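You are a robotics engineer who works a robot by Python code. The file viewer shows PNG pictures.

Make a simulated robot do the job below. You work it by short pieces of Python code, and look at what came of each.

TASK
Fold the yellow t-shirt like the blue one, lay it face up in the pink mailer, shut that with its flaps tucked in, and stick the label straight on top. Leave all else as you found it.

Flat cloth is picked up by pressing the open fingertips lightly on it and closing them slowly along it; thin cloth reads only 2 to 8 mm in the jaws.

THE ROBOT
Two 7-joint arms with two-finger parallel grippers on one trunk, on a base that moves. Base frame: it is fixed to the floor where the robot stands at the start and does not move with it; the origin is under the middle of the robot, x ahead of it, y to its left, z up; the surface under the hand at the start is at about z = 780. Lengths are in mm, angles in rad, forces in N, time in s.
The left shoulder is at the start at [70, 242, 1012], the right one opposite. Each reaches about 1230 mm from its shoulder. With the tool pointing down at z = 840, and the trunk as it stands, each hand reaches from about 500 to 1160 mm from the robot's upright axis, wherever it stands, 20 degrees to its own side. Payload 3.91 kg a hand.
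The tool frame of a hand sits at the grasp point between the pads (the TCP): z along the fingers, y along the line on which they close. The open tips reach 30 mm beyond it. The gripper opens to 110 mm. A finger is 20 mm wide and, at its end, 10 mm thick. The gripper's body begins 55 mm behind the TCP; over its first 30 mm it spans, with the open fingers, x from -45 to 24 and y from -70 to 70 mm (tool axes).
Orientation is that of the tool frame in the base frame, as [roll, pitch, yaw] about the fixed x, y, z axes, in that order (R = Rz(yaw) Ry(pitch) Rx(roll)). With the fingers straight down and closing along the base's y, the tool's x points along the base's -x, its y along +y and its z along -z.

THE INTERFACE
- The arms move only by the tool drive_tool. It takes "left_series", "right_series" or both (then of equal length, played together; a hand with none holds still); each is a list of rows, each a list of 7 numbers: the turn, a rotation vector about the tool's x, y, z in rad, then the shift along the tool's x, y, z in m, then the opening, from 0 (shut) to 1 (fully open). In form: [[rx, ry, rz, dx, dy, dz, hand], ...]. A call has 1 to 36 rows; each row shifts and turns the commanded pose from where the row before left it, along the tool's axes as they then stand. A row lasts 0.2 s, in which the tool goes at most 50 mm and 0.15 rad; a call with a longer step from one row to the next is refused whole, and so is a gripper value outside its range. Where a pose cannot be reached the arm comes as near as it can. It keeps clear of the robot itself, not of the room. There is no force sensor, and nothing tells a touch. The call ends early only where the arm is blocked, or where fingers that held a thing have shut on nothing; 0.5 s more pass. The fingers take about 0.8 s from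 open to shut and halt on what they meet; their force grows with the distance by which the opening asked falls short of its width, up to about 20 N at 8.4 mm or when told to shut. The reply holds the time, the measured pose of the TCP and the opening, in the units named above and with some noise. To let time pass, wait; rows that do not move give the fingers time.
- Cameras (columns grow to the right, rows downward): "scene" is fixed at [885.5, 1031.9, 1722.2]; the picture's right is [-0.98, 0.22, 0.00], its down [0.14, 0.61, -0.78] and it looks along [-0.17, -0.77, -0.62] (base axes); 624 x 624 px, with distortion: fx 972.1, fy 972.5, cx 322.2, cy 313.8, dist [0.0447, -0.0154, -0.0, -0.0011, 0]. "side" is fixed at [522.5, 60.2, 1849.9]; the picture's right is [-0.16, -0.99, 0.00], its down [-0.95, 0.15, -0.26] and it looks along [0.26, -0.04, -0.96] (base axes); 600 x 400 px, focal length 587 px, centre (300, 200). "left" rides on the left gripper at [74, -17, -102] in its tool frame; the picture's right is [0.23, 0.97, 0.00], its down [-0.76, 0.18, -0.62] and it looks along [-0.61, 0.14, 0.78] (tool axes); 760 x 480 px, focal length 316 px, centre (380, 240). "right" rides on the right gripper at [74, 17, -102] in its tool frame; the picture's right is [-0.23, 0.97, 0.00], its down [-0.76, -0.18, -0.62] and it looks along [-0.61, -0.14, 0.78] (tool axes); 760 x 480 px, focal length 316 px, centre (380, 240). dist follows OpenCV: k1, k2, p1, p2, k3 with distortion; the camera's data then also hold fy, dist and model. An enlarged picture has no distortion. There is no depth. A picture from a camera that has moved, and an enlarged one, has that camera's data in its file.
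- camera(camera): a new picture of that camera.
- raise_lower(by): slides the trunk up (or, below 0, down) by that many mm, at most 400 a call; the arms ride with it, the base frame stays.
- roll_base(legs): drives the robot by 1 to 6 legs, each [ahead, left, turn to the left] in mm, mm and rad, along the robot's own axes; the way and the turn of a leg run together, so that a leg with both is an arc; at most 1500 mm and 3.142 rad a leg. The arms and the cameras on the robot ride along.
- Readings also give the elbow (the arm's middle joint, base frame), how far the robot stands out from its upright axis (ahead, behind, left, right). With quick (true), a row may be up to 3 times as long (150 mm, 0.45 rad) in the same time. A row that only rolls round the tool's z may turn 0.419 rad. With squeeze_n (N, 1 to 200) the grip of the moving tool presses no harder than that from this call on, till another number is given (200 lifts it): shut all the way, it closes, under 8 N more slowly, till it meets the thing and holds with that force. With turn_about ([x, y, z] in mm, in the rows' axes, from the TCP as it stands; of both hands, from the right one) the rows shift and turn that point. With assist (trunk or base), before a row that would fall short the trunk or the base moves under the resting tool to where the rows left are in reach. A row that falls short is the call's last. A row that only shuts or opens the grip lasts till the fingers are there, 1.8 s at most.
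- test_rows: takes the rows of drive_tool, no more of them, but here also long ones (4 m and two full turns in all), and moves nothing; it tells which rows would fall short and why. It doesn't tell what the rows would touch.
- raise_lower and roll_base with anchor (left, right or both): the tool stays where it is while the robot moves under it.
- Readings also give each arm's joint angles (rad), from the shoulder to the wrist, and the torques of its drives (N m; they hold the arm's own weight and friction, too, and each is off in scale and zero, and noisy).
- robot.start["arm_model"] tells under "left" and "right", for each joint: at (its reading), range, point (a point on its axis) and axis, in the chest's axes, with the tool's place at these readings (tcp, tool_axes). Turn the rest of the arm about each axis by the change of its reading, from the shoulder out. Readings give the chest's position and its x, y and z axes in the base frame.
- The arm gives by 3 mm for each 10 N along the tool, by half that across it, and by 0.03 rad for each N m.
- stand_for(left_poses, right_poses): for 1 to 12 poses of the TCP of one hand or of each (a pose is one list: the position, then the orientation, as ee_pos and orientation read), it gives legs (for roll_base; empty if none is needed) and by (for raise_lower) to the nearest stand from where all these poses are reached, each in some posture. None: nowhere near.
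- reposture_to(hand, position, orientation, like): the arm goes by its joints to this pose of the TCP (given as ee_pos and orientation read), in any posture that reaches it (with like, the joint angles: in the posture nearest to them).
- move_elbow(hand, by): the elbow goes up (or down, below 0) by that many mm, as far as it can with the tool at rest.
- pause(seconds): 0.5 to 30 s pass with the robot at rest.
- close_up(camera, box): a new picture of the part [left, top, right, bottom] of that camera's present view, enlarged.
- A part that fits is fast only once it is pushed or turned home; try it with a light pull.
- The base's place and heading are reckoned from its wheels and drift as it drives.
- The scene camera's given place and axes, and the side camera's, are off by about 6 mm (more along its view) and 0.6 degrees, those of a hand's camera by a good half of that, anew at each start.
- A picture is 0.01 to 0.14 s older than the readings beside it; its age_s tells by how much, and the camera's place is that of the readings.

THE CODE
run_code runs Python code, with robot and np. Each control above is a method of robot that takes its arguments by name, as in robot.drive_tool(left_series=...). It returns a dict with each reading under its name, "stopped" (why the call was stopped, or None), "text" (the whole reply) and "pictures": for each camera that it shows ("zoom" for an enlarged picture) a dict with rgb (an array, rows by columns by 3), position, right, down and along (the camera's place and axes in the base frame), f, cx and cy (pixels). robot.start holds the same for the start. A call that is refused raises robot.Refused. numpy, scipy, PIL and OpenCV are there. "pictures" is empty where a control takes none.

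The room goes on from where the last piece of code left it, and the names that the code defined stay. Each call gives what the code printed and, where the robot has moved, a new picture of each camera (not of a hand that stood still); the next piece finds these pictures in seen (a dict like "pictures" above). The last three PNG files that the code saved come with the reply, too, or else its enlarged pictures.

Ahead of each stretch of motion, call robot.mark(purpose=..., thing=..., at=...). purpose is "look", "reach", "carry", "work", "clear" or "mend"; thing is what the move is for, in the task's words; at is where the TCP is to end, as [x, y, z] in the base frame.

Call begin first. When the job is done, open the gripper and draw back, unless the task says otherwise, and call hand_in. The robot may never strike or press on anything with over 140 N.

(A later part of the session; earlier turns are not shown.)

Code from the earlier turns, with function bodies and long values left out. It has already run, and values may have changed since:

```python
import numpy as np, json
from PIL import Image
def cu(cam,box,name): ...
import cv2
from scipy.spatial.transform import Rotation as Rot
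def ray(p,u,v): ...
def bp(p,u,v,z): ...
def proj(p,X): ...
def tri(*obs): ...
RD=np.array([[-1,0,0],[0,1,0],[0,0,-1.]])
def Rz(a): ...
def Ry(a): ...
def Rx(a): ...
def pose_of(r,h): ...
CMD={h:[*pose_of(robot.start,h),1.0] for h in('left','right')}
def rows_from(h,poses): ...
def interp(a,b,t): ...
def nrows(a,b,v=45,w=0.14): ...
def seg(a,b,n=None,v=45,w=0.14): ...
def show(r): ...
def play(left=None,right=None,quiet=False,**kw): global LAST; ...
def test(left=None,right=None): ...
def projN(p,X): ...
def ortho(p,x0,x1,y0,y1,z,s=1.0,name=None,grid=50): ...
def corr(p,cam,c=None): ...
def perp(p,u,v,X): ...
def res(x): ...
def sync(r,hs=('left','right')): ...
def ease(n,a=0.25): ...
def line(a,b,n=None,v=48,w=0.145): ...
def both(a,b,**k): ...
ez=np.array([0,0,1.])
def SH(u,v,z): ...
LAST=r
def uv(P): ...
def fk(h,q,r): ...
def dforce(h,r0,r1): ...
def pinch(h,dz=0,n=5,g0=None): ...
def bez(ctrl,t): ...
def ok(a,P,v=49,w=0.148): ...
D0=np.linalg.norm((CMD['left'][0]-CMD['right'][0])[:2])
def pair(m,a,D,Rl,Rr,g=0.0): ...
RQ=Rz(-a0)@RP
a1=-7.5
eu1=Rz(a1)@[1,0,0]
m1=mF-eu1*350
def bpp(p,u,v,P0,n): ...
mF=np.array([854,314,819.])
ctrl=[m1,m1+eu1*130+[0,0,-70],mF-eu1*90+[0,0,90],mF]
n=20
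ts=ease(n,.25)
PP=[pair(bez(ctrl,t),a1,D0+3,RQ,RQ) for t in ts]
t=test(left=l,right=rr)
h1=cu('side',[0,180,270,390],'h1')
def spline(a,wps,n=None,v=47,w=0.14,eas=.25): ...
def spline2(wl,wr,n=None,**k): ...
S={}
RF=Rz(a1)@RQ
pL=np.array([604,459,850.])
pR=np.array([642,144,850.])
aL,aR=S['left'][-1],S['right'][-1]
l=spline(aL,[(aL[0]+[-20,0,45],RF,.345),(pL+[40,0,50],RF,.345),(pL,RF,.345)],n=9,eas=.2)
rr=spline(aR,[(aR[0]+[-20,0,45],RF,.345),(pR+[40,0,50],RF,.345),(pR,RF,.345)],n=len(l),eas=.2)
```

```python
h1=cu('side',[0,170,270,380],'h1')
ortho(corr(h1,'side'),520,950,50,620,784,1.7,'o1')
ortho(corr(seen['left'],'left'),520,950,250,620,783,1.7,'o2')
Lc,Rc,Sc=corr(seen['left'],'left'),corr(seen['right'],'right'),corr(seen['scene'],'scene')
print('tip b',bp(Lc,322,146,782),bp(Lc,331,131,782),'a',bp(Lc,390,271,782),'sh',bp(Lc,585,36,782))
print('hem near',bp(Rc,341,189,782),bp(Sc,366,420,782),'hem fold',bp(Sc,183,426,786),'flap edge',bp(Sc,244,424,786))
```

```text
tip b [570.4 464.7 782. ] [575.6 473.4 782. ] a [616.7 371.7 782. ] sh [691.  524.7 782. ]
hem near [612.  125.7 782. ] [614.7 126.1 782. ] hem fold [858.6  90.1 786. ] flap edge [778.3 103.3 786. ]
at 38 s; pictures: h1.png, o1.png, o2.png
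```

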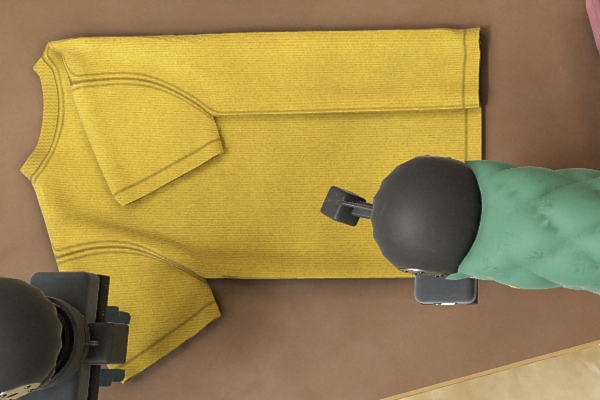

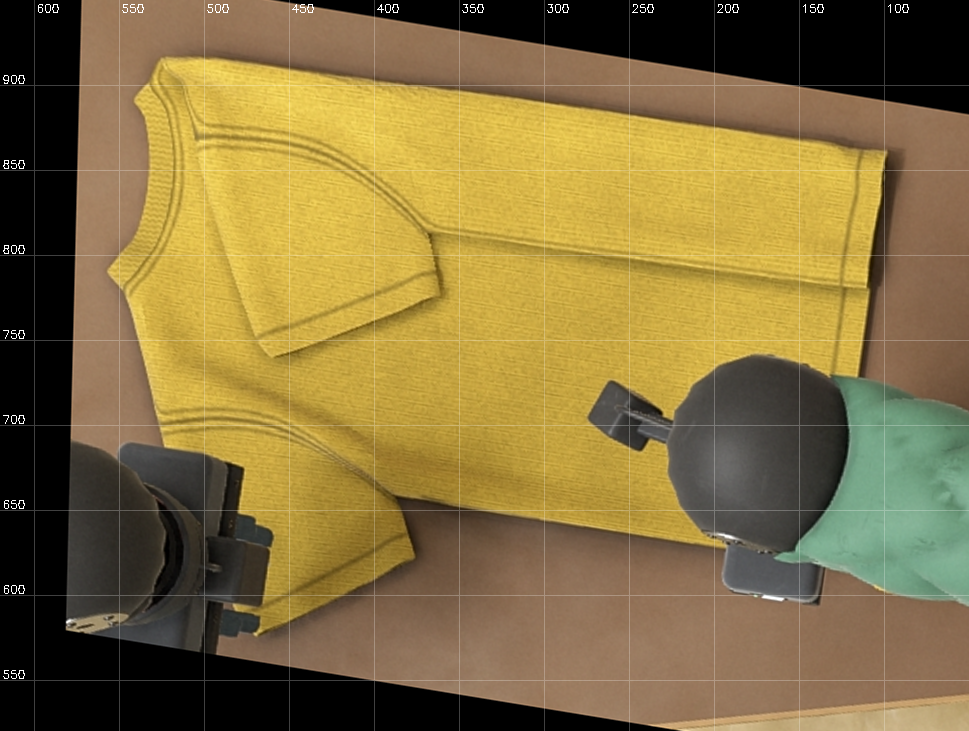

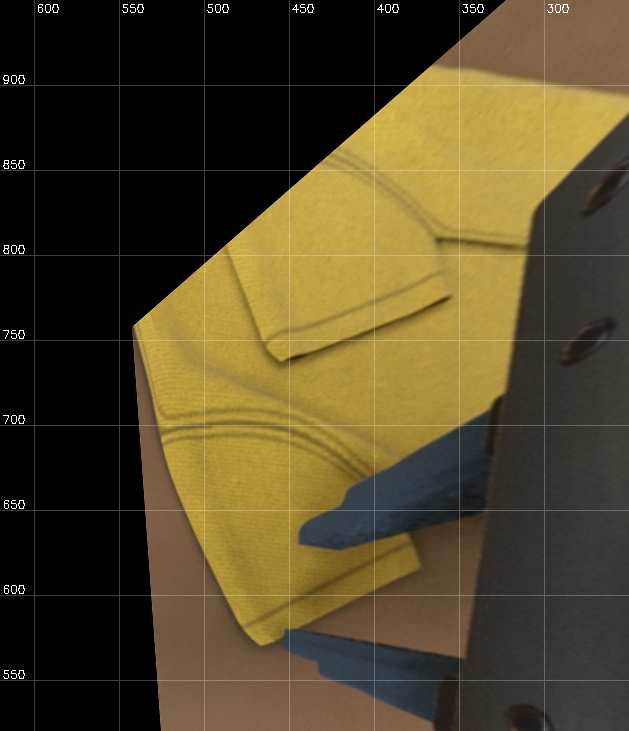

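```python
ev1=Rz(a1)@[0,1,0]; NO=np.array([858,98,0.])
def SN(s,v,z): return NO-eu1*s+ev1*v+ez*z
def sv(P): P=np.array(P,float); return np.array([-(P-NO)@eu1,(P-NO)@ev1,P[2]])
def grab(h,p,R,g,shift,n=4,m=6):
    out=line(CMD[h],(p,R,g),n=n)
    for gg in np.linspace(g,0.125,m)[1:]: out.append((p+shift*(g-gg)/(g-.045),R,gg))
    out+=[(p+shift,R,0.0)]*2
    return out
r0=LAST
l=grab('left',np.array([605.4,460.4,809]),RF,.345,eu1*10,n=5)
rr=grab('right',np.array([641.8,141.3,809]),RF,.345,eu1*16.5,n=5)
r=play(left=l,right=rr)
for h in('left','right'): print(h,dforce(h,r0,r),sv(CMD[h][0]))
```

```text
left [614.5 459.2 812.6] err [-0.8  0.1  3.6] rot err 0.003 gap 4.1 q [1.944, 0.857, -2.018, 2.194, 1.67, -1.299, -0.454]
right [657.2 137.5 812.5] err [-1.  -1.6  3.5] rot err 0.004 gap 2.5 q [1.759, 0.798, -1.805, 2.087, -1.511, 1.415, -0.147]
t 40.4 stopped None
left [ 0.4 -2.3  5.4] [287.7 326.3 809. ]
right [0.1 1.9 4.2] [203.5  14.7 809. ]
at 40 s; pictures: scene, right, left, side
```

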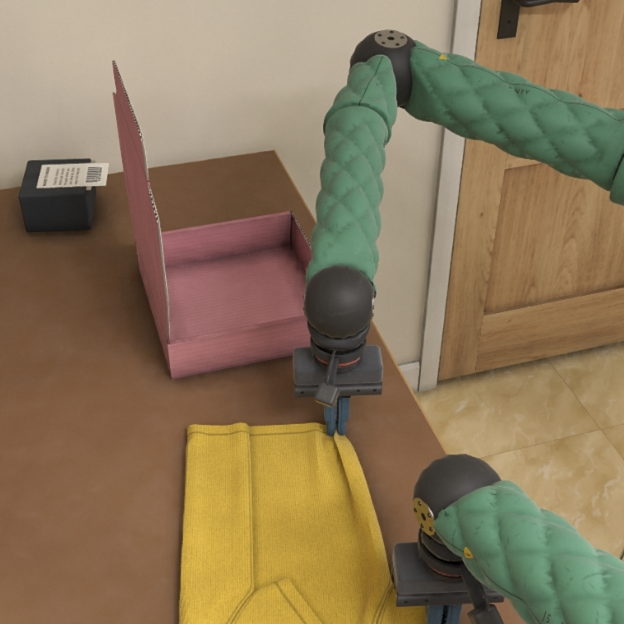

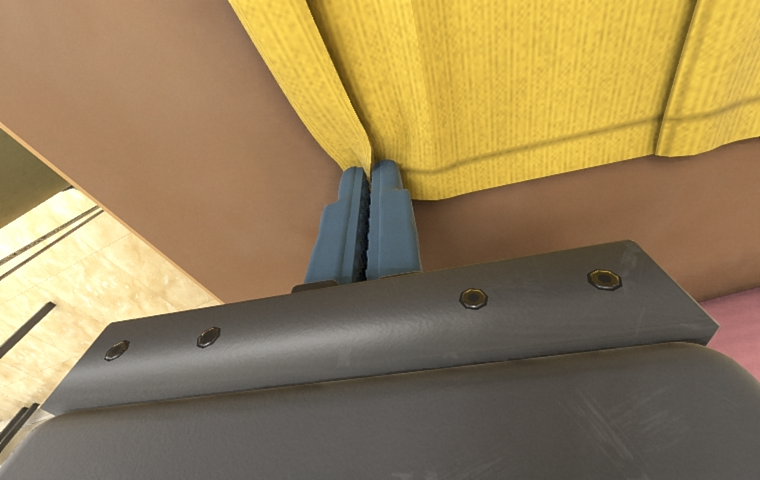

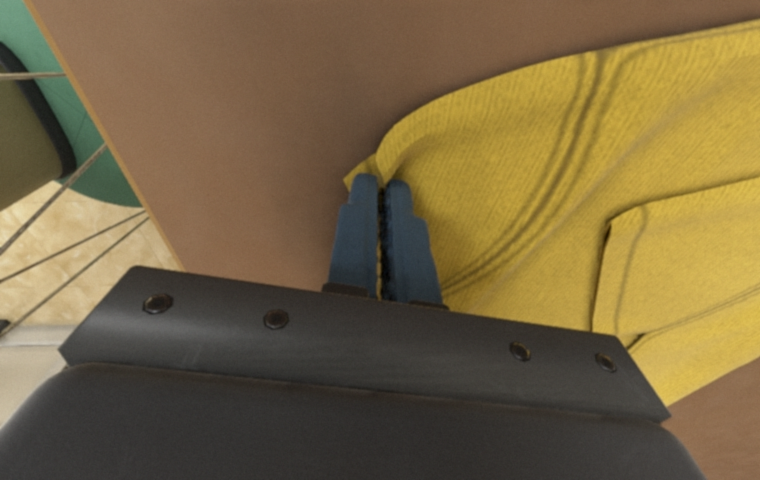

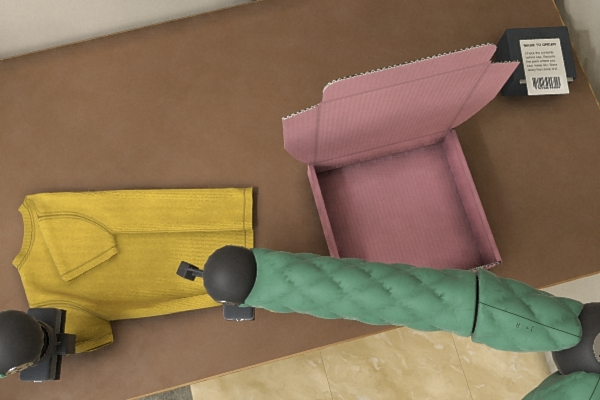

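```python
f2=cu('right',[250,80,490,240],'f2'); f1=cu('scene',[280,380,390,490],'f1')
h1=cu('side',[0,170,270,380],'h1')
def orthoN(p,s0,s1,v0,v1,z,k=1.6,name='o1',grid=25):
    ss=np.arange(s0,s1,1/k); vs=np.arange(v1,v0,-1/k); V,S_=np.meshgrid(vs,ss)
    P=NO-S_[...,None]*eu1+V[...,None]*ev1+ez*z
    u,v=projN(p,P); im=cv2.remap(np.ascontiguousarray(p['rgb']),u.astype(np.float32),v.astype(np.float32),cv2.INTER_CUBIC); ov=im.copy()
    for s in range(int(np.ceil(s0/grid))*grid,s1,grid): cv2.line(ov,(0,int((s-s0)*k)),(im.shape[1],int((s-s0)*k)),(255,255,255),1)
    for v in range(int(np.ceil(v0/grid))*grid,v1,grid): cv2.line(ov,(int((v1-v)*k),0),(int((v1-v)*k),im.shape[0]),(255,255,255),1)
    im=cv2.addWeighted(im,.78,ov,.22,0)
    for s in range(int(np.ceil(s0/grid))*grid,s1,grid): cv2.putText(im,str(s),(2,int((s-s0)*k)-2),0,.38,(255,255,255),1)
    for v in range(int(np.ceil(v0/grid))*grid,v1,grid): cv2.putText(im,str(v),(int((v1-v)*k)+2,12),0,.38,(255,255,255),1)
    Image.fromarray(im).save(name+'.png')
orthoN(corr(h1,'side'),-40,340,-30,480,787,1.8)
```

```text
at 41 s; pictures: f1.png, h1.png, o1.png
```

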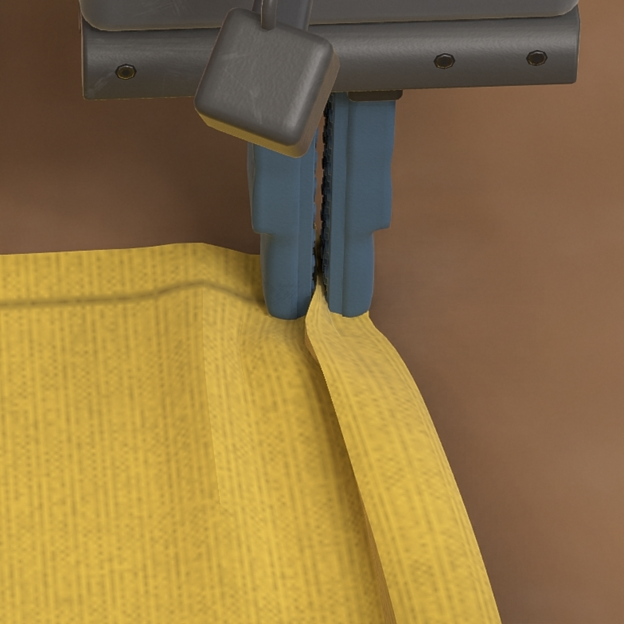

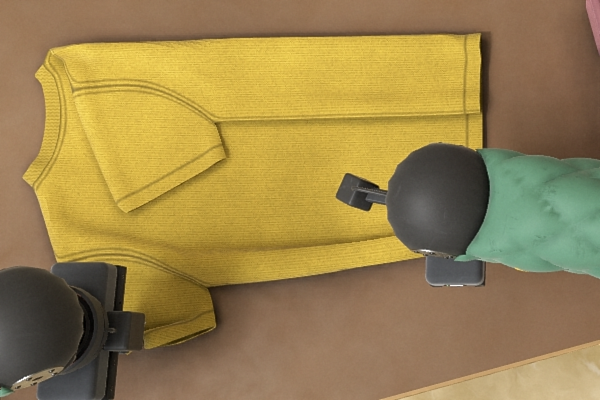

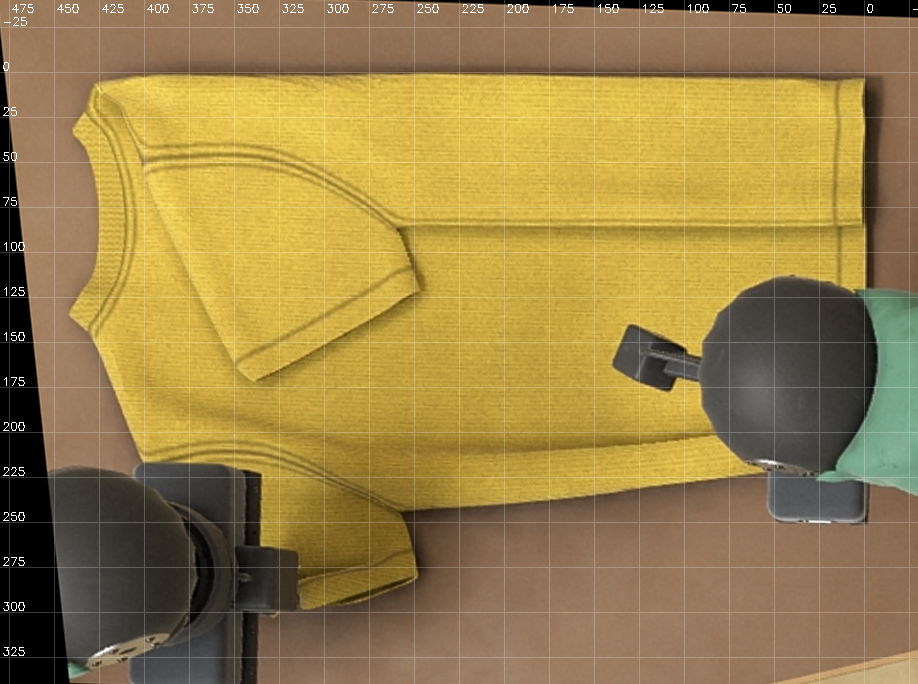

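```python
def tilt(R,axis,deg): return Rot.from_rotvec(np.array(axis,float)/np.linalg.norm(axis)*np.radians(deg)).as_matrix()@R
def tip2tcp(tip,R): return np.array(tip,float)-30*R[:,2]
def arc(s0,s1,v,h,z1,th,n):
    out=[]
    for t in ease(n,.25):
        a=np.pi*t; s=s0+(s1-s0)*(1-np.cos(a))/2; z=779+(z1-779)*t+h*np.sin(a)
        R=tilt(RF,ev1,th*t); out.append((tip2tcp(SN(s,v,z),R),R,0.0))
    return out
l=arc(287.7,79,326.3,85,801,32,16); rr=arc(203.5,156,14.7,32,795,28,16)
print(ok(CMD['left'],l),ok(CMD['right'],rr),l[-1][1][:,2]*100,[round(np.linalg.norm(a[0]+30*a[1][:,2]-b[0]-30*b[1][:,2])) for a,b in zip(l,rr)])
t=test(left=l,right=rr)
if 'every row' in t['text']:
    robot.mark(purpose='work',thing='yellow t-shirt',at=l[-1][0].tolist())
    r=play(left=l,right=rr); print(r['left_elbow'],r['right_elbow'])
    h1=cu('side',[0,170,270,380],'h1'); orthoN(corr(h1,'side'),-40,340,-30,480,790,1.8)
```

```text
True True [-52.5   6.9 -84.8] [323, 323, 322, 321, 319, 318, 317, 317, 317, 318, 319, 320, 321, 321, 321, 321]
every row is in reach
left [837.5 429.8 826.6] err [-0.5  0.1  0.2] rot err 0.006 gap 3.6 q [1.787, 0.473, -1.963, 1.335, 2.159, -1.773, -0.934]
right [718.3 129.1 822.3] err [-0.9 -2.   0.8] rot err 0.003 gap 2.4 q [1.696, 0.703, -1.763, 1.735, -1.063, 1.644, -0.41]
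t 45.2 stopped None
[556.0, 738.0, 1105.0] [504.0, -285.0, 1060.0]
at 45 s; pictures: scene, right, left, side, h1.png, o1.png
```

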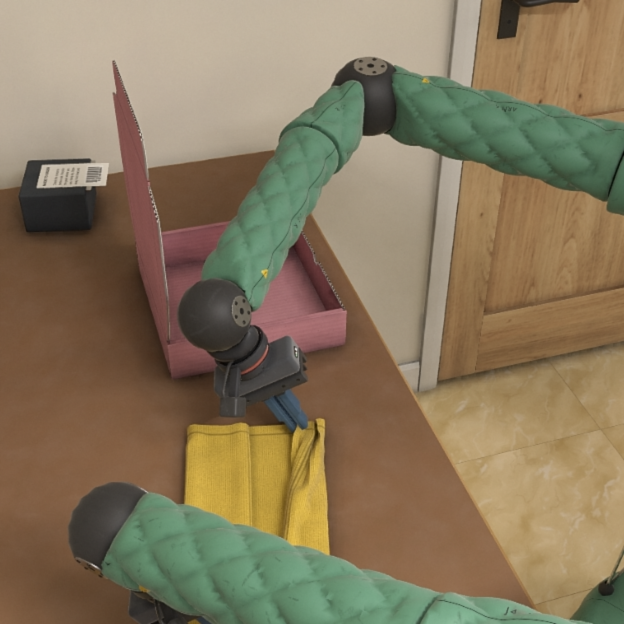

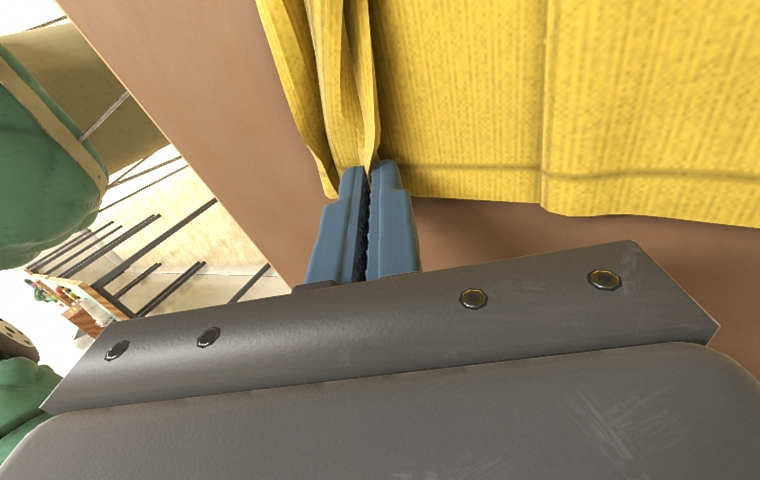

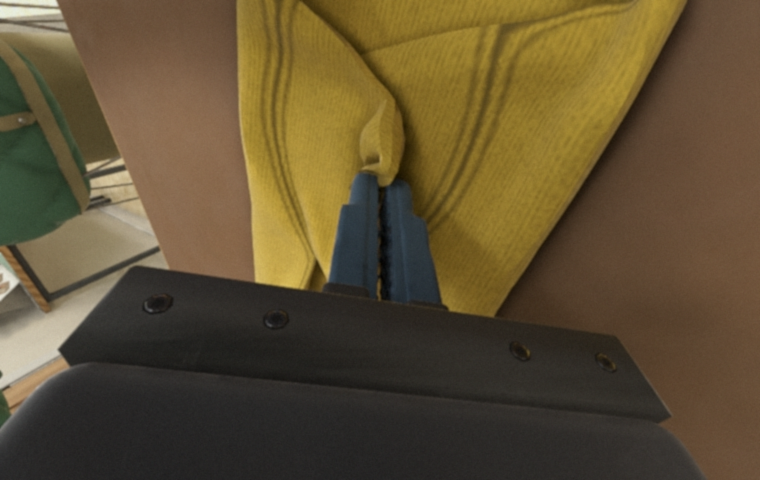

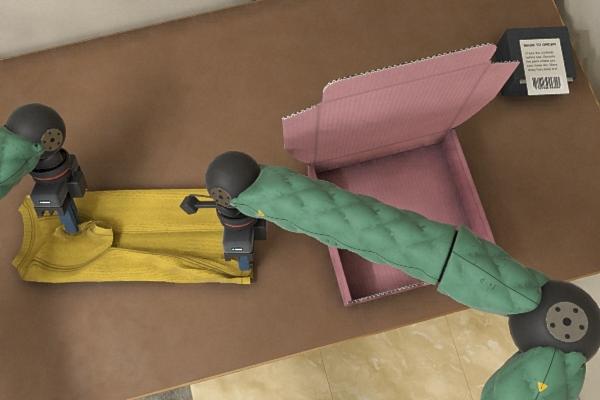

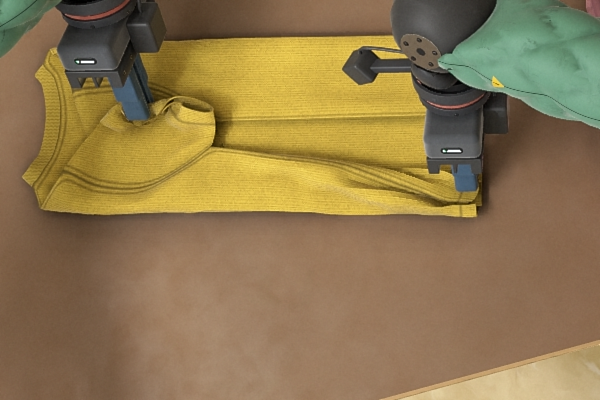

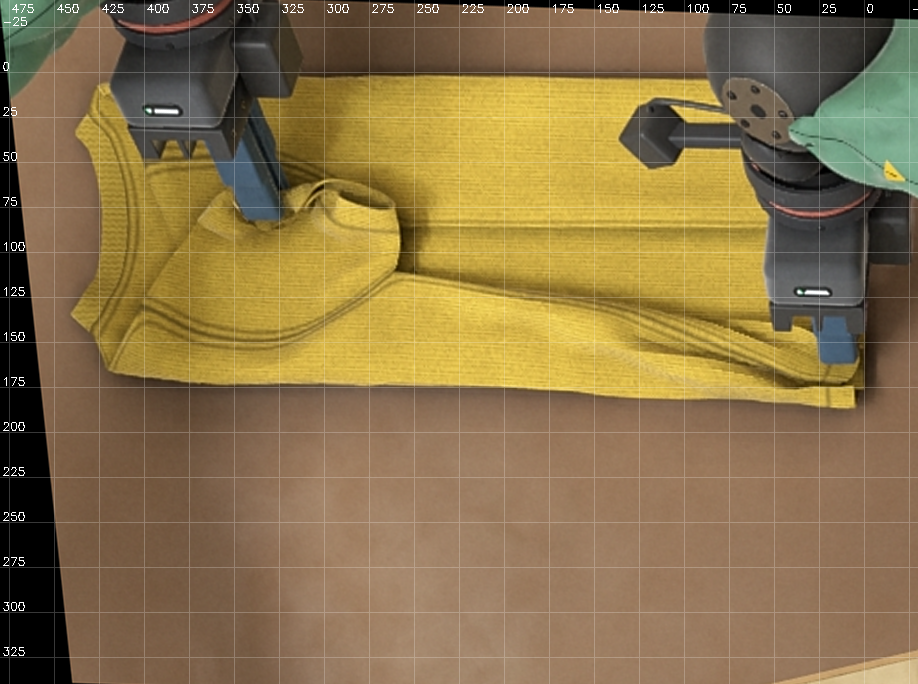

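```python
f2=cu('right',[220,20,500,220],'f2'); f1=cu('scene',[250,400,370,520],'f1'); f3=cu('left',[280,60,480,220],'f3')
```

```text
at 45 s; pictures: f2.png, f1.png, f3.png
```

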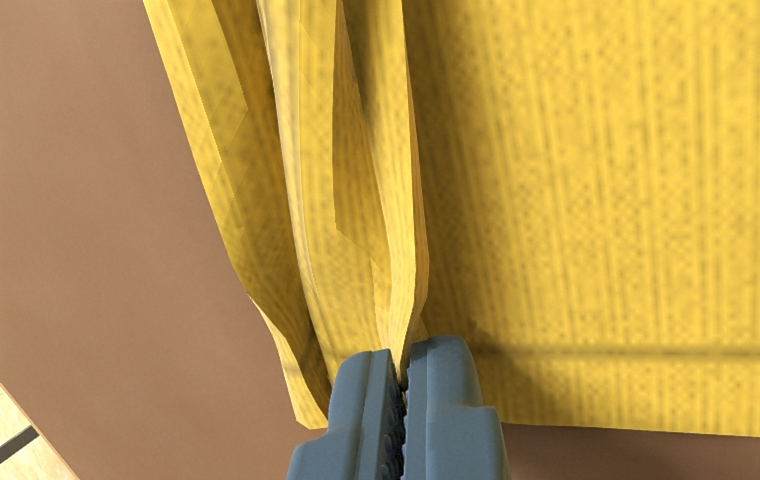

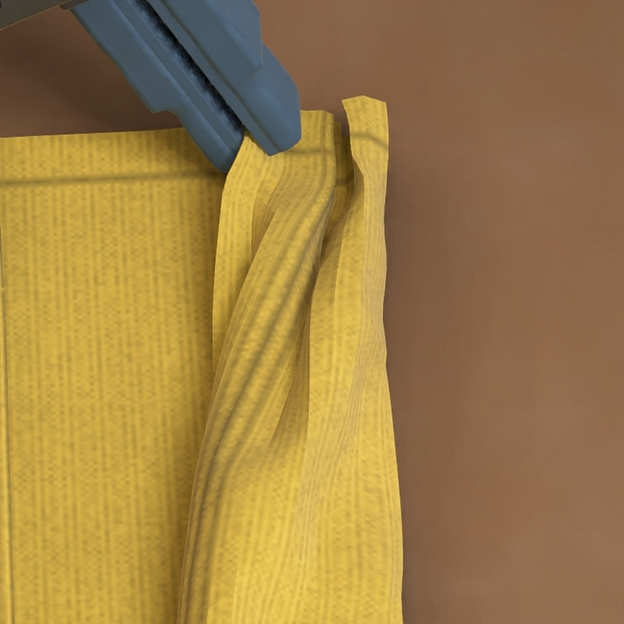

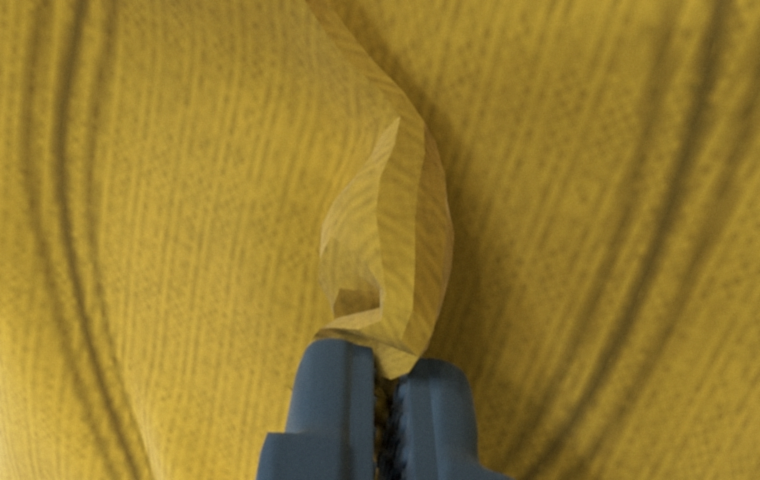

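```python
def TP(s,v,z,th,g):
    R=tilt(RF,ev1,th); return (tip2tcp(SN(s,v,z),R),R,g)
l=[TP(84,326.3,803,32,0),TP(84,326.3,805,32,.16),TP(78,326.3,805,30,.16),TP(64,326.3,805,27,.16),TP(48,326.3,807,23,.16),TP(32,326.3,813,19,.16),TP(20,328,830,14,.2),TP(14,332,860,9,.3),TP(14,338,885,5,.36)]
rr=[TP(149,14.7,797,28,0),TP(147,14.7,798,27,.16),TP(141,14.7,797,24,.16),TP(130,14.7,796,20,.16),TP(117,14.7,796,15,.16),TP(105,14.7,800,10,.16),TP(97,16,818,5,.2),TP(97,22,850,1,.3),TP(103,32,880,0,.36)]
print(ok(CMD['left'],l),ok(CMD['right'],rr))
robot.mark(purpose='clear',thing='yellow t-shirt',at=rr[-1][0].tolist())
r=play(left=l,right=rr)
h1=cu('side',[0,170,270,380],'h1'); f1=cu('scene',[160,400,380,620],'f1'); orthoN(corr(h1,'side'),-40,240,-30,480,790,1.8)
```

```text
True True
left [890.3 435.1 915.7] err [-0.5  0.5  0.8] rot err 0.004 gap 39.7 q [1.923, 0.534, -1.936, 1.419, 1.946, -1.508, -0.918]
right [759.  141.4 910.9] err [-1.1 -1.8  0.9] rot err 0.003 gap 39.5 q [1.848, 0.71, -1.744, 1.834, -1.377, 1.518, -0.314]
t 48.4 stopped None
at 48 s; pictures: scene, right, left, side, h1.png, f1.png, o1.png
```

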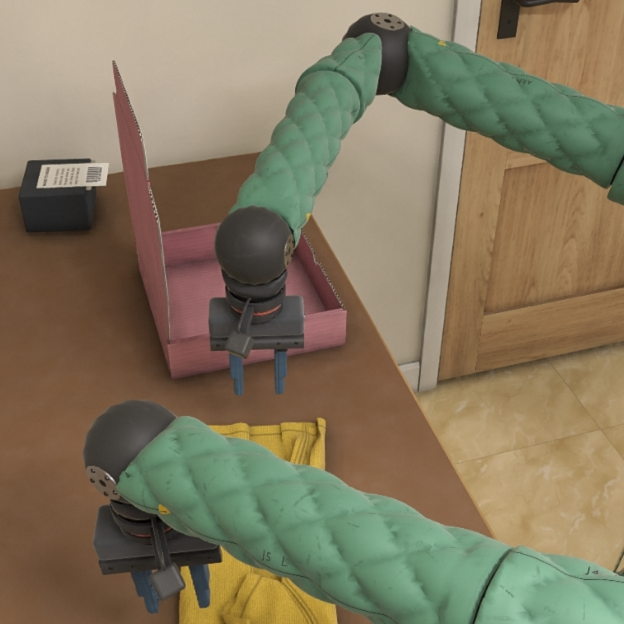

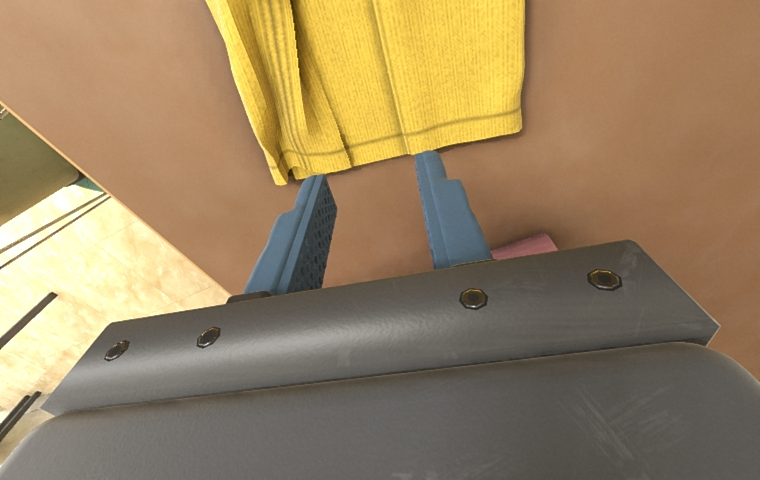

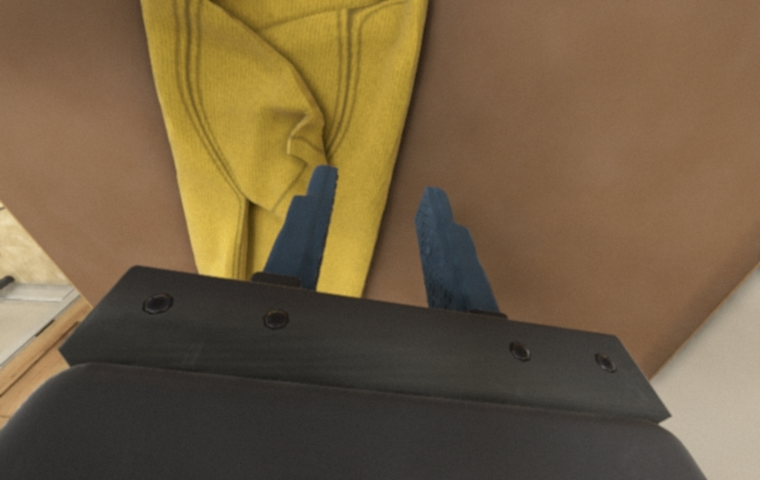

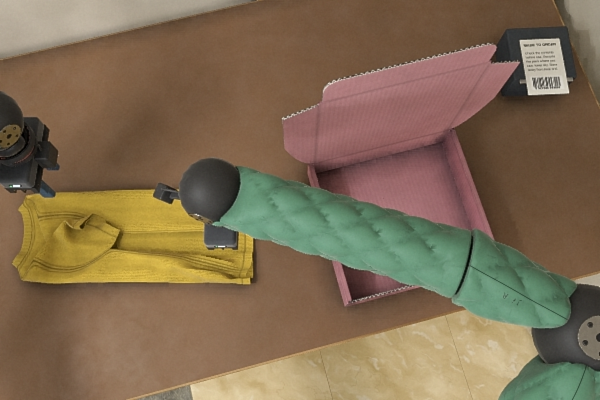

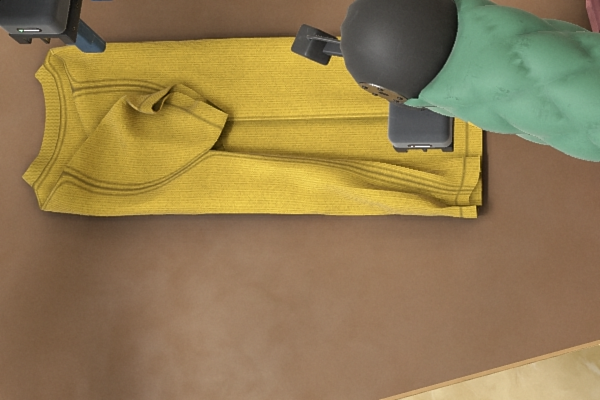

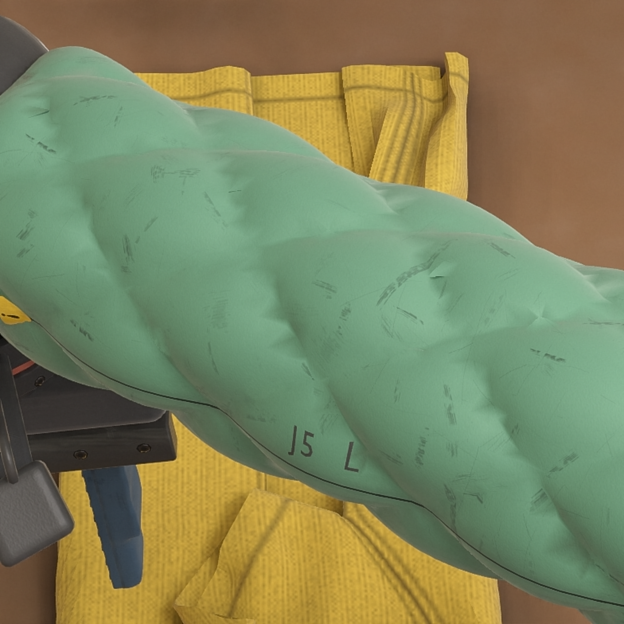

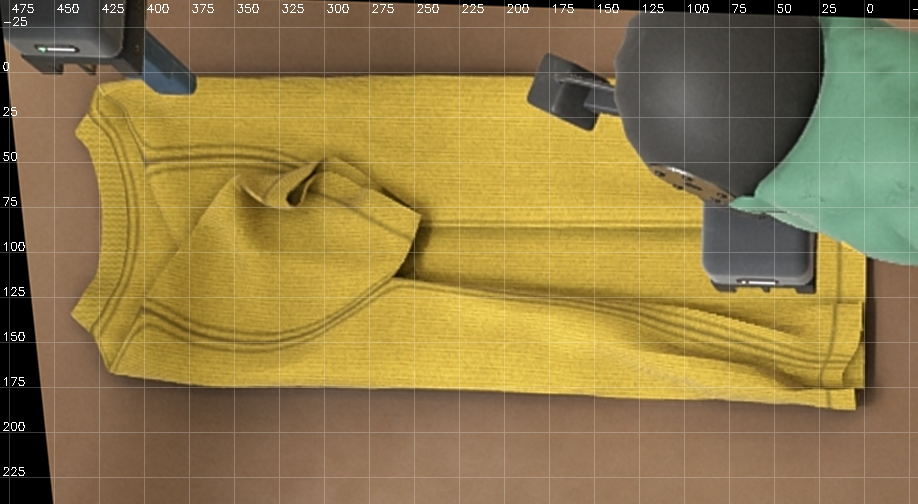

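```python
f3=cu('left',[220,60,380,220],'f3'); f2=cu('right',[220,50,440,200],'f2'); f1=cu('side',[50,195,140,265],'f1')
```

```text
at 48 s; pictures: f3.png, f2.png, f1.png
```

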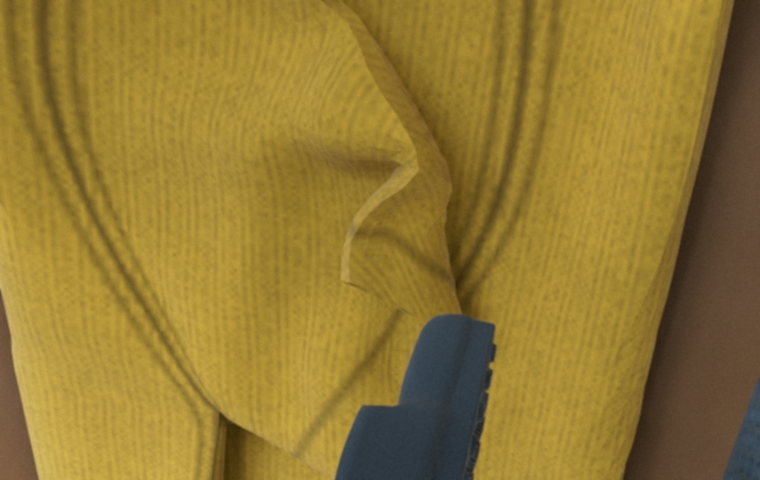

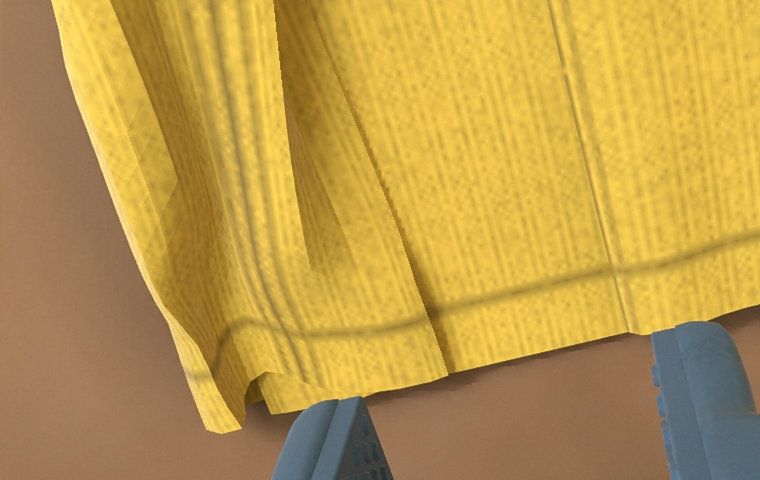

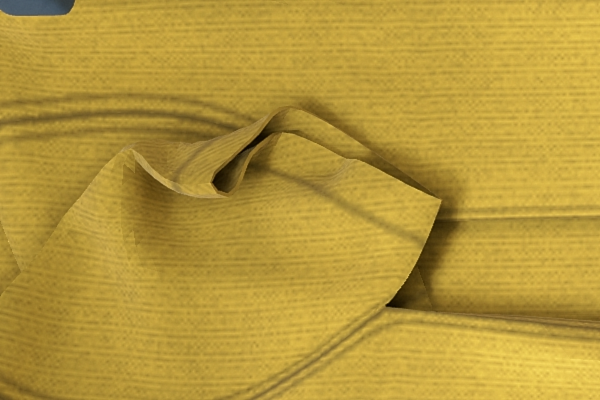

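```python
F1,F2,F3=corr(f1,'side'),corr(f2,'right'),corr(f3,'left'); H1=corr(h1,'side'); Sc=corr(seen['scene'],'scene'); Lc=corr(seen['left'],'left')
def T(*o):
    X,e=tri(*o); return sv(X),e
print('sleeve tip',T((F1,215,192),(F3,345,283)))
print('sleeve kink',T((F1,130,148),(F3,415,160)))
print('underarm',T((F1,388,306),(F3,220,412)))
print('sleeve a',T((F1,441,200),(Sc,249,573)))
print('pleat top',T((F2,222,432),(H1,477,212),(Sc,320,419)))
print('inner fold end',T((F2,447,376),(Sc,281,423),(H1,482,163)))
print('flap1 edge',T((F2,632,334),(Sc,248,424)))
print('hem N',T((corr(seen['right'],'right'),521,132),(Sc,187,426)) )
for n_,(u,v) in dict(cN=(21,178),cF=(35,74),shN=(42,211),shF=(50,49),cMid=(43,125)).items(): print(n_,sv(bp(H1,u,v,786)))
```

```text
sleeve tip (array([ 80.6, 311.3, 812.8]), [0.8, 0.8])
sleeve kink (array([ 65.9, 341.2, 810.4]), [2.1, 2.1])
underarm (array([117.2, 258.7, 800.1]), [1.4, 1.4])
sleeve a (array([ 80.7, 243.7, 797.2]), [0.5, 0.5])
pleat top (array([183. ,   3.5, 797.9]), [1.9, 0.5, 2.1])
inner fold end (array([131.8,  -1.5, 786.9]), [0.7, 2.6, 3.1])
flap1 edge (array([ 85.9,  -1.8, 789. ]), [0.8, 0.8])
hem N (array([  4.6,  -7.6, 784.8]), [1.2, 1.2])
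cN [135.2 443.2 786. ]
cF [ 31.7 439.9 786. ]
shN [167.7 419.9 786. ]
shF [  6.4 427.5 786. ]
cMid [ 83.6 427.  786. ]
at 48 s; pictures: none, as the robot has not moved
```

```python
wl=[TP(70,328,850,0,.1),TP(112,320,818,0,0),TP(106,320,802,0,0),TP(60,323,800,0,0),TP(22,326,799,0,0),TP(8,322,815,0,.1),TP(12,300,870,0,.3)]
wr=[TP(170,20,850,0,.1),TP(210,14,810,0,0),TP(204,14,790,0,0),TP(170,14,789.5,0,0),TP(138,14,790,0,0),TP(128,16,806,0,.1),TP(150,24,860,0,.3)]
def chain(a,wps,ns):
    out=[]
    for b,n in zip(wps,ns): out+=seg(a,b,n=n); a=b
    return out
ns=[2,2,1,3,3,1,2]
l=chain(CMD['left'],wl,ns); rr=chain(CMD['right'],wr,ns)
print(ok(CMD['left'],l),ok(CMD['right'],rr))
robot.mark(purpose='mend',thing='yellow t-shirt',at=l[-1][0].tolist())
r=play(left=l,right=rr)
h1=cu('side',[0,170,270,380],'h1'); f2=cu('right',[220,30,520,230],'f2'); orthoN(corr(h1,'side'),-40,240,-30,480,790,1.8)
```

```text
True True
left [883.7 396.9 901.6] err [-1.6 -0.1  1.6] rot err 0.004 gap 33.1 q [1.915, 0.515, -1.932, 1.48, 1.88, -1.415, -0.834]
right [710.4 139.2 892.1] err [-2.  -2.2  2.1] rot err 0.006 gap 33.4 q [1.843, 0.756, -1.758, 1.958, -1.393, 1.492, -0.241]
t 52.1 stopped None
at 52 s; pictures: scene, right, left, side, h1.png, f2.png, o1.png
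```

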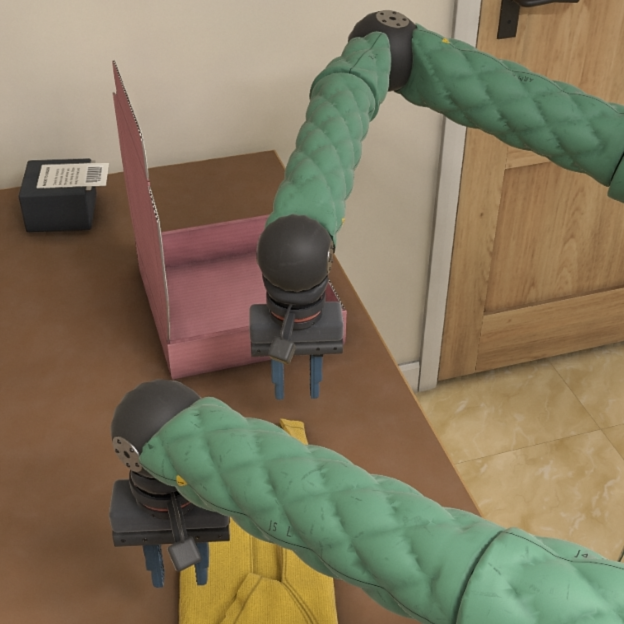

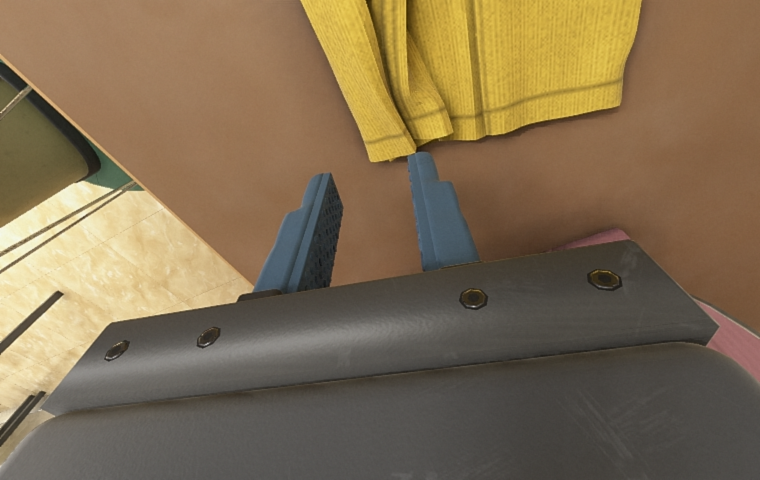

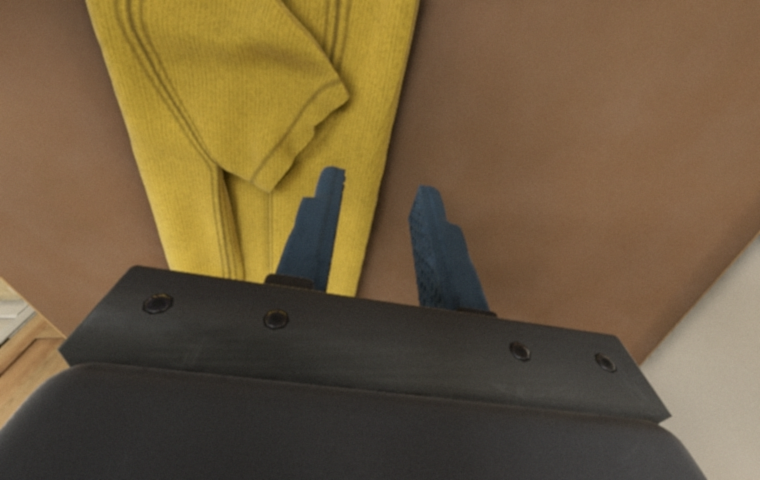

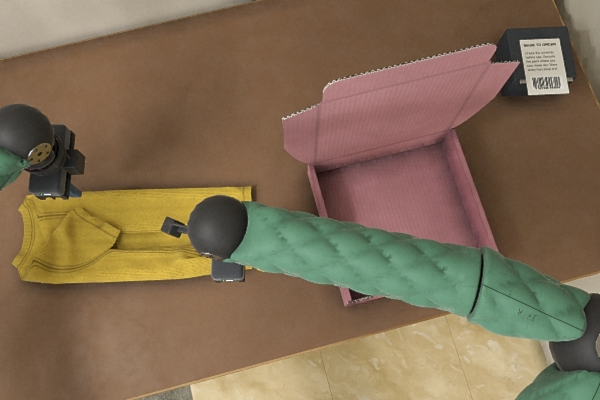

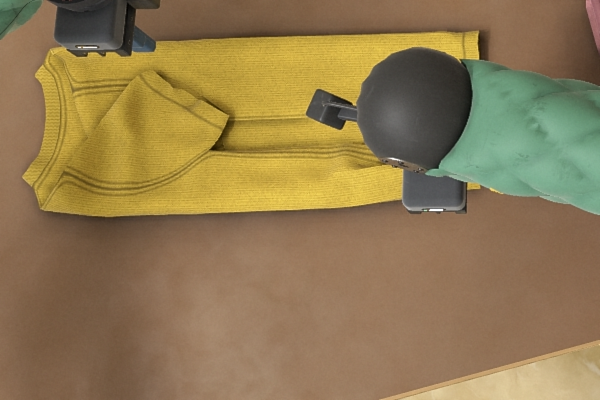

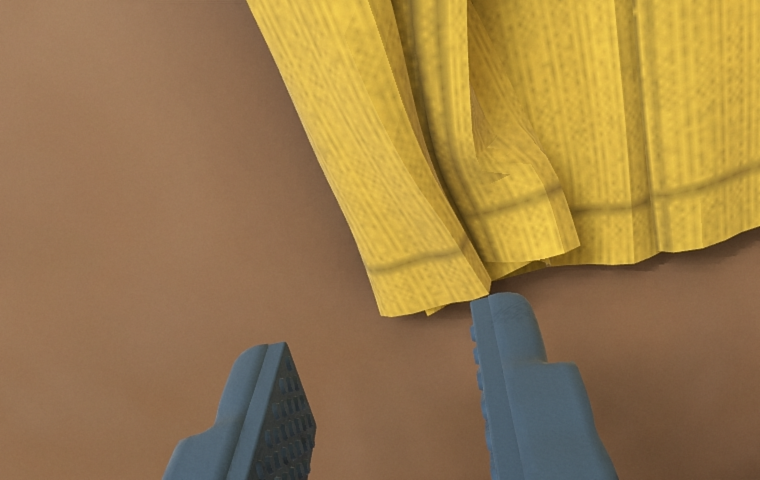

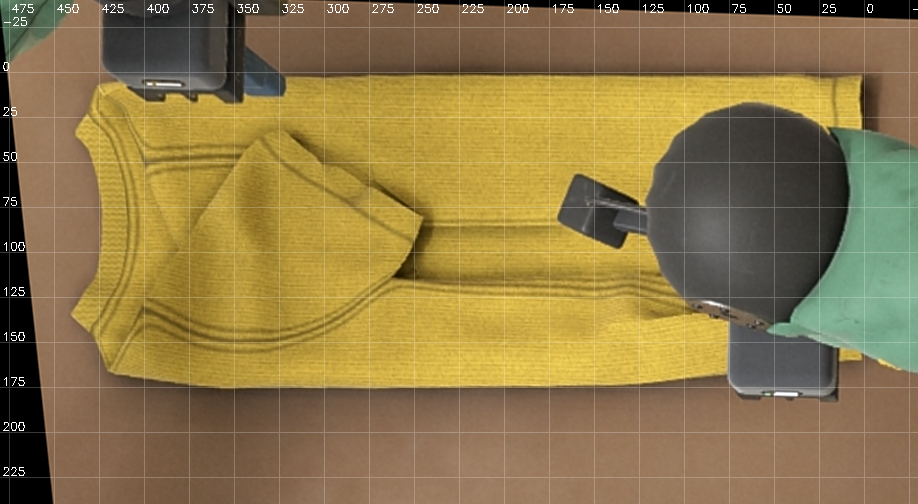

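```python
Rc=corr(seen['right'],'right'); Sc=corr(seen['scene'],'scene'); F2=corr(f2,'right')
orthoN(Rc,-30,220,-30,130,788,3.2,'o1')
f1=cu('scene',[250,400,350,500],'f1'); F1=corr(f1,'scene')
print(T((F2,381,315),(Sc,303,422)),T((F2,491,293),(Sc,280,419)))
```

```text
(array([160. ,   0.2, 789.3]), [1.3, 1.3]) (array([129. ,   3.2, 799.8]), [1.1, 1.1])
at 52 s; pictures: o1.png, f1.png
```

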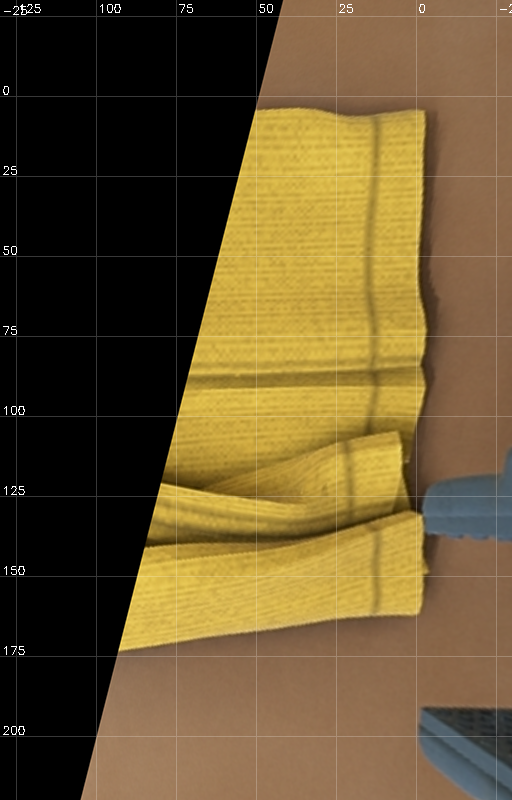

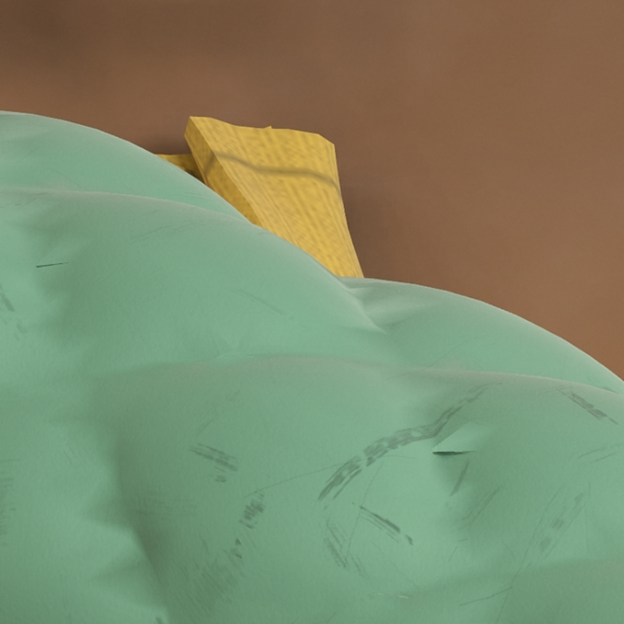

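```python
RBr=Rz(a1)@RD; RBl=Rz(a1-180)@RD
def HP(h,s,v,z,lean,fw,g):
    R=RBl if h=='left' else RBr
    R=tilt(tilt(R,ev1,lean),-eu1,fw)   # fw>0: wrist towards +v
    return (tip2tcp(SN(s,v,z),R),R,g)
print(HP('left',30,39,783,10,20,0)[1][:,2]*100)
gl,gr=48/110,52/110
wl=[HP('left',26,60,850,10,0,gl),HP('left',28,37,812,10,0,gl)]
wr=[HP('right',150,39,850,-3,0,gr),HP('right',148,39,812,-3,0,gr)]
l,rr=spline2(wl,wr)
print(len(l))
t=test(left=l,right=rr)
if 'every row' in t['text']:
    robot.mark(purpose='reach',thing='yellow t-shirt',at=HP('right',148,39,783,-3,0,gr)[0].tolist())
    r=play(left=l,right=rr); print(r['left_elbow'],r['right_elbow'])
```

```text
[-21.6 -31.1 -92.5]
15
every row is in reach
left [840.3 137.8 842. ] err [0.1 0.1 0.5] rot err 0.003 gap 49.1 q [1.728, 0.14, -1.766, 1.269, 1.906, -1.548, -2.183]
right [713.8 154.4 842.9] err [-1.  -1.8  0.9] rot err 0.005 gap 50.4 q [1.742, 0.737, -1.723, 1.976, -1.531, 1.471, -1.773]
t 56.1 stopped None
[603.0, 562.0, 1091.0] [490.0, -299.0, 1079.0]
at 56 s; pictures: scene, right, left, side
```

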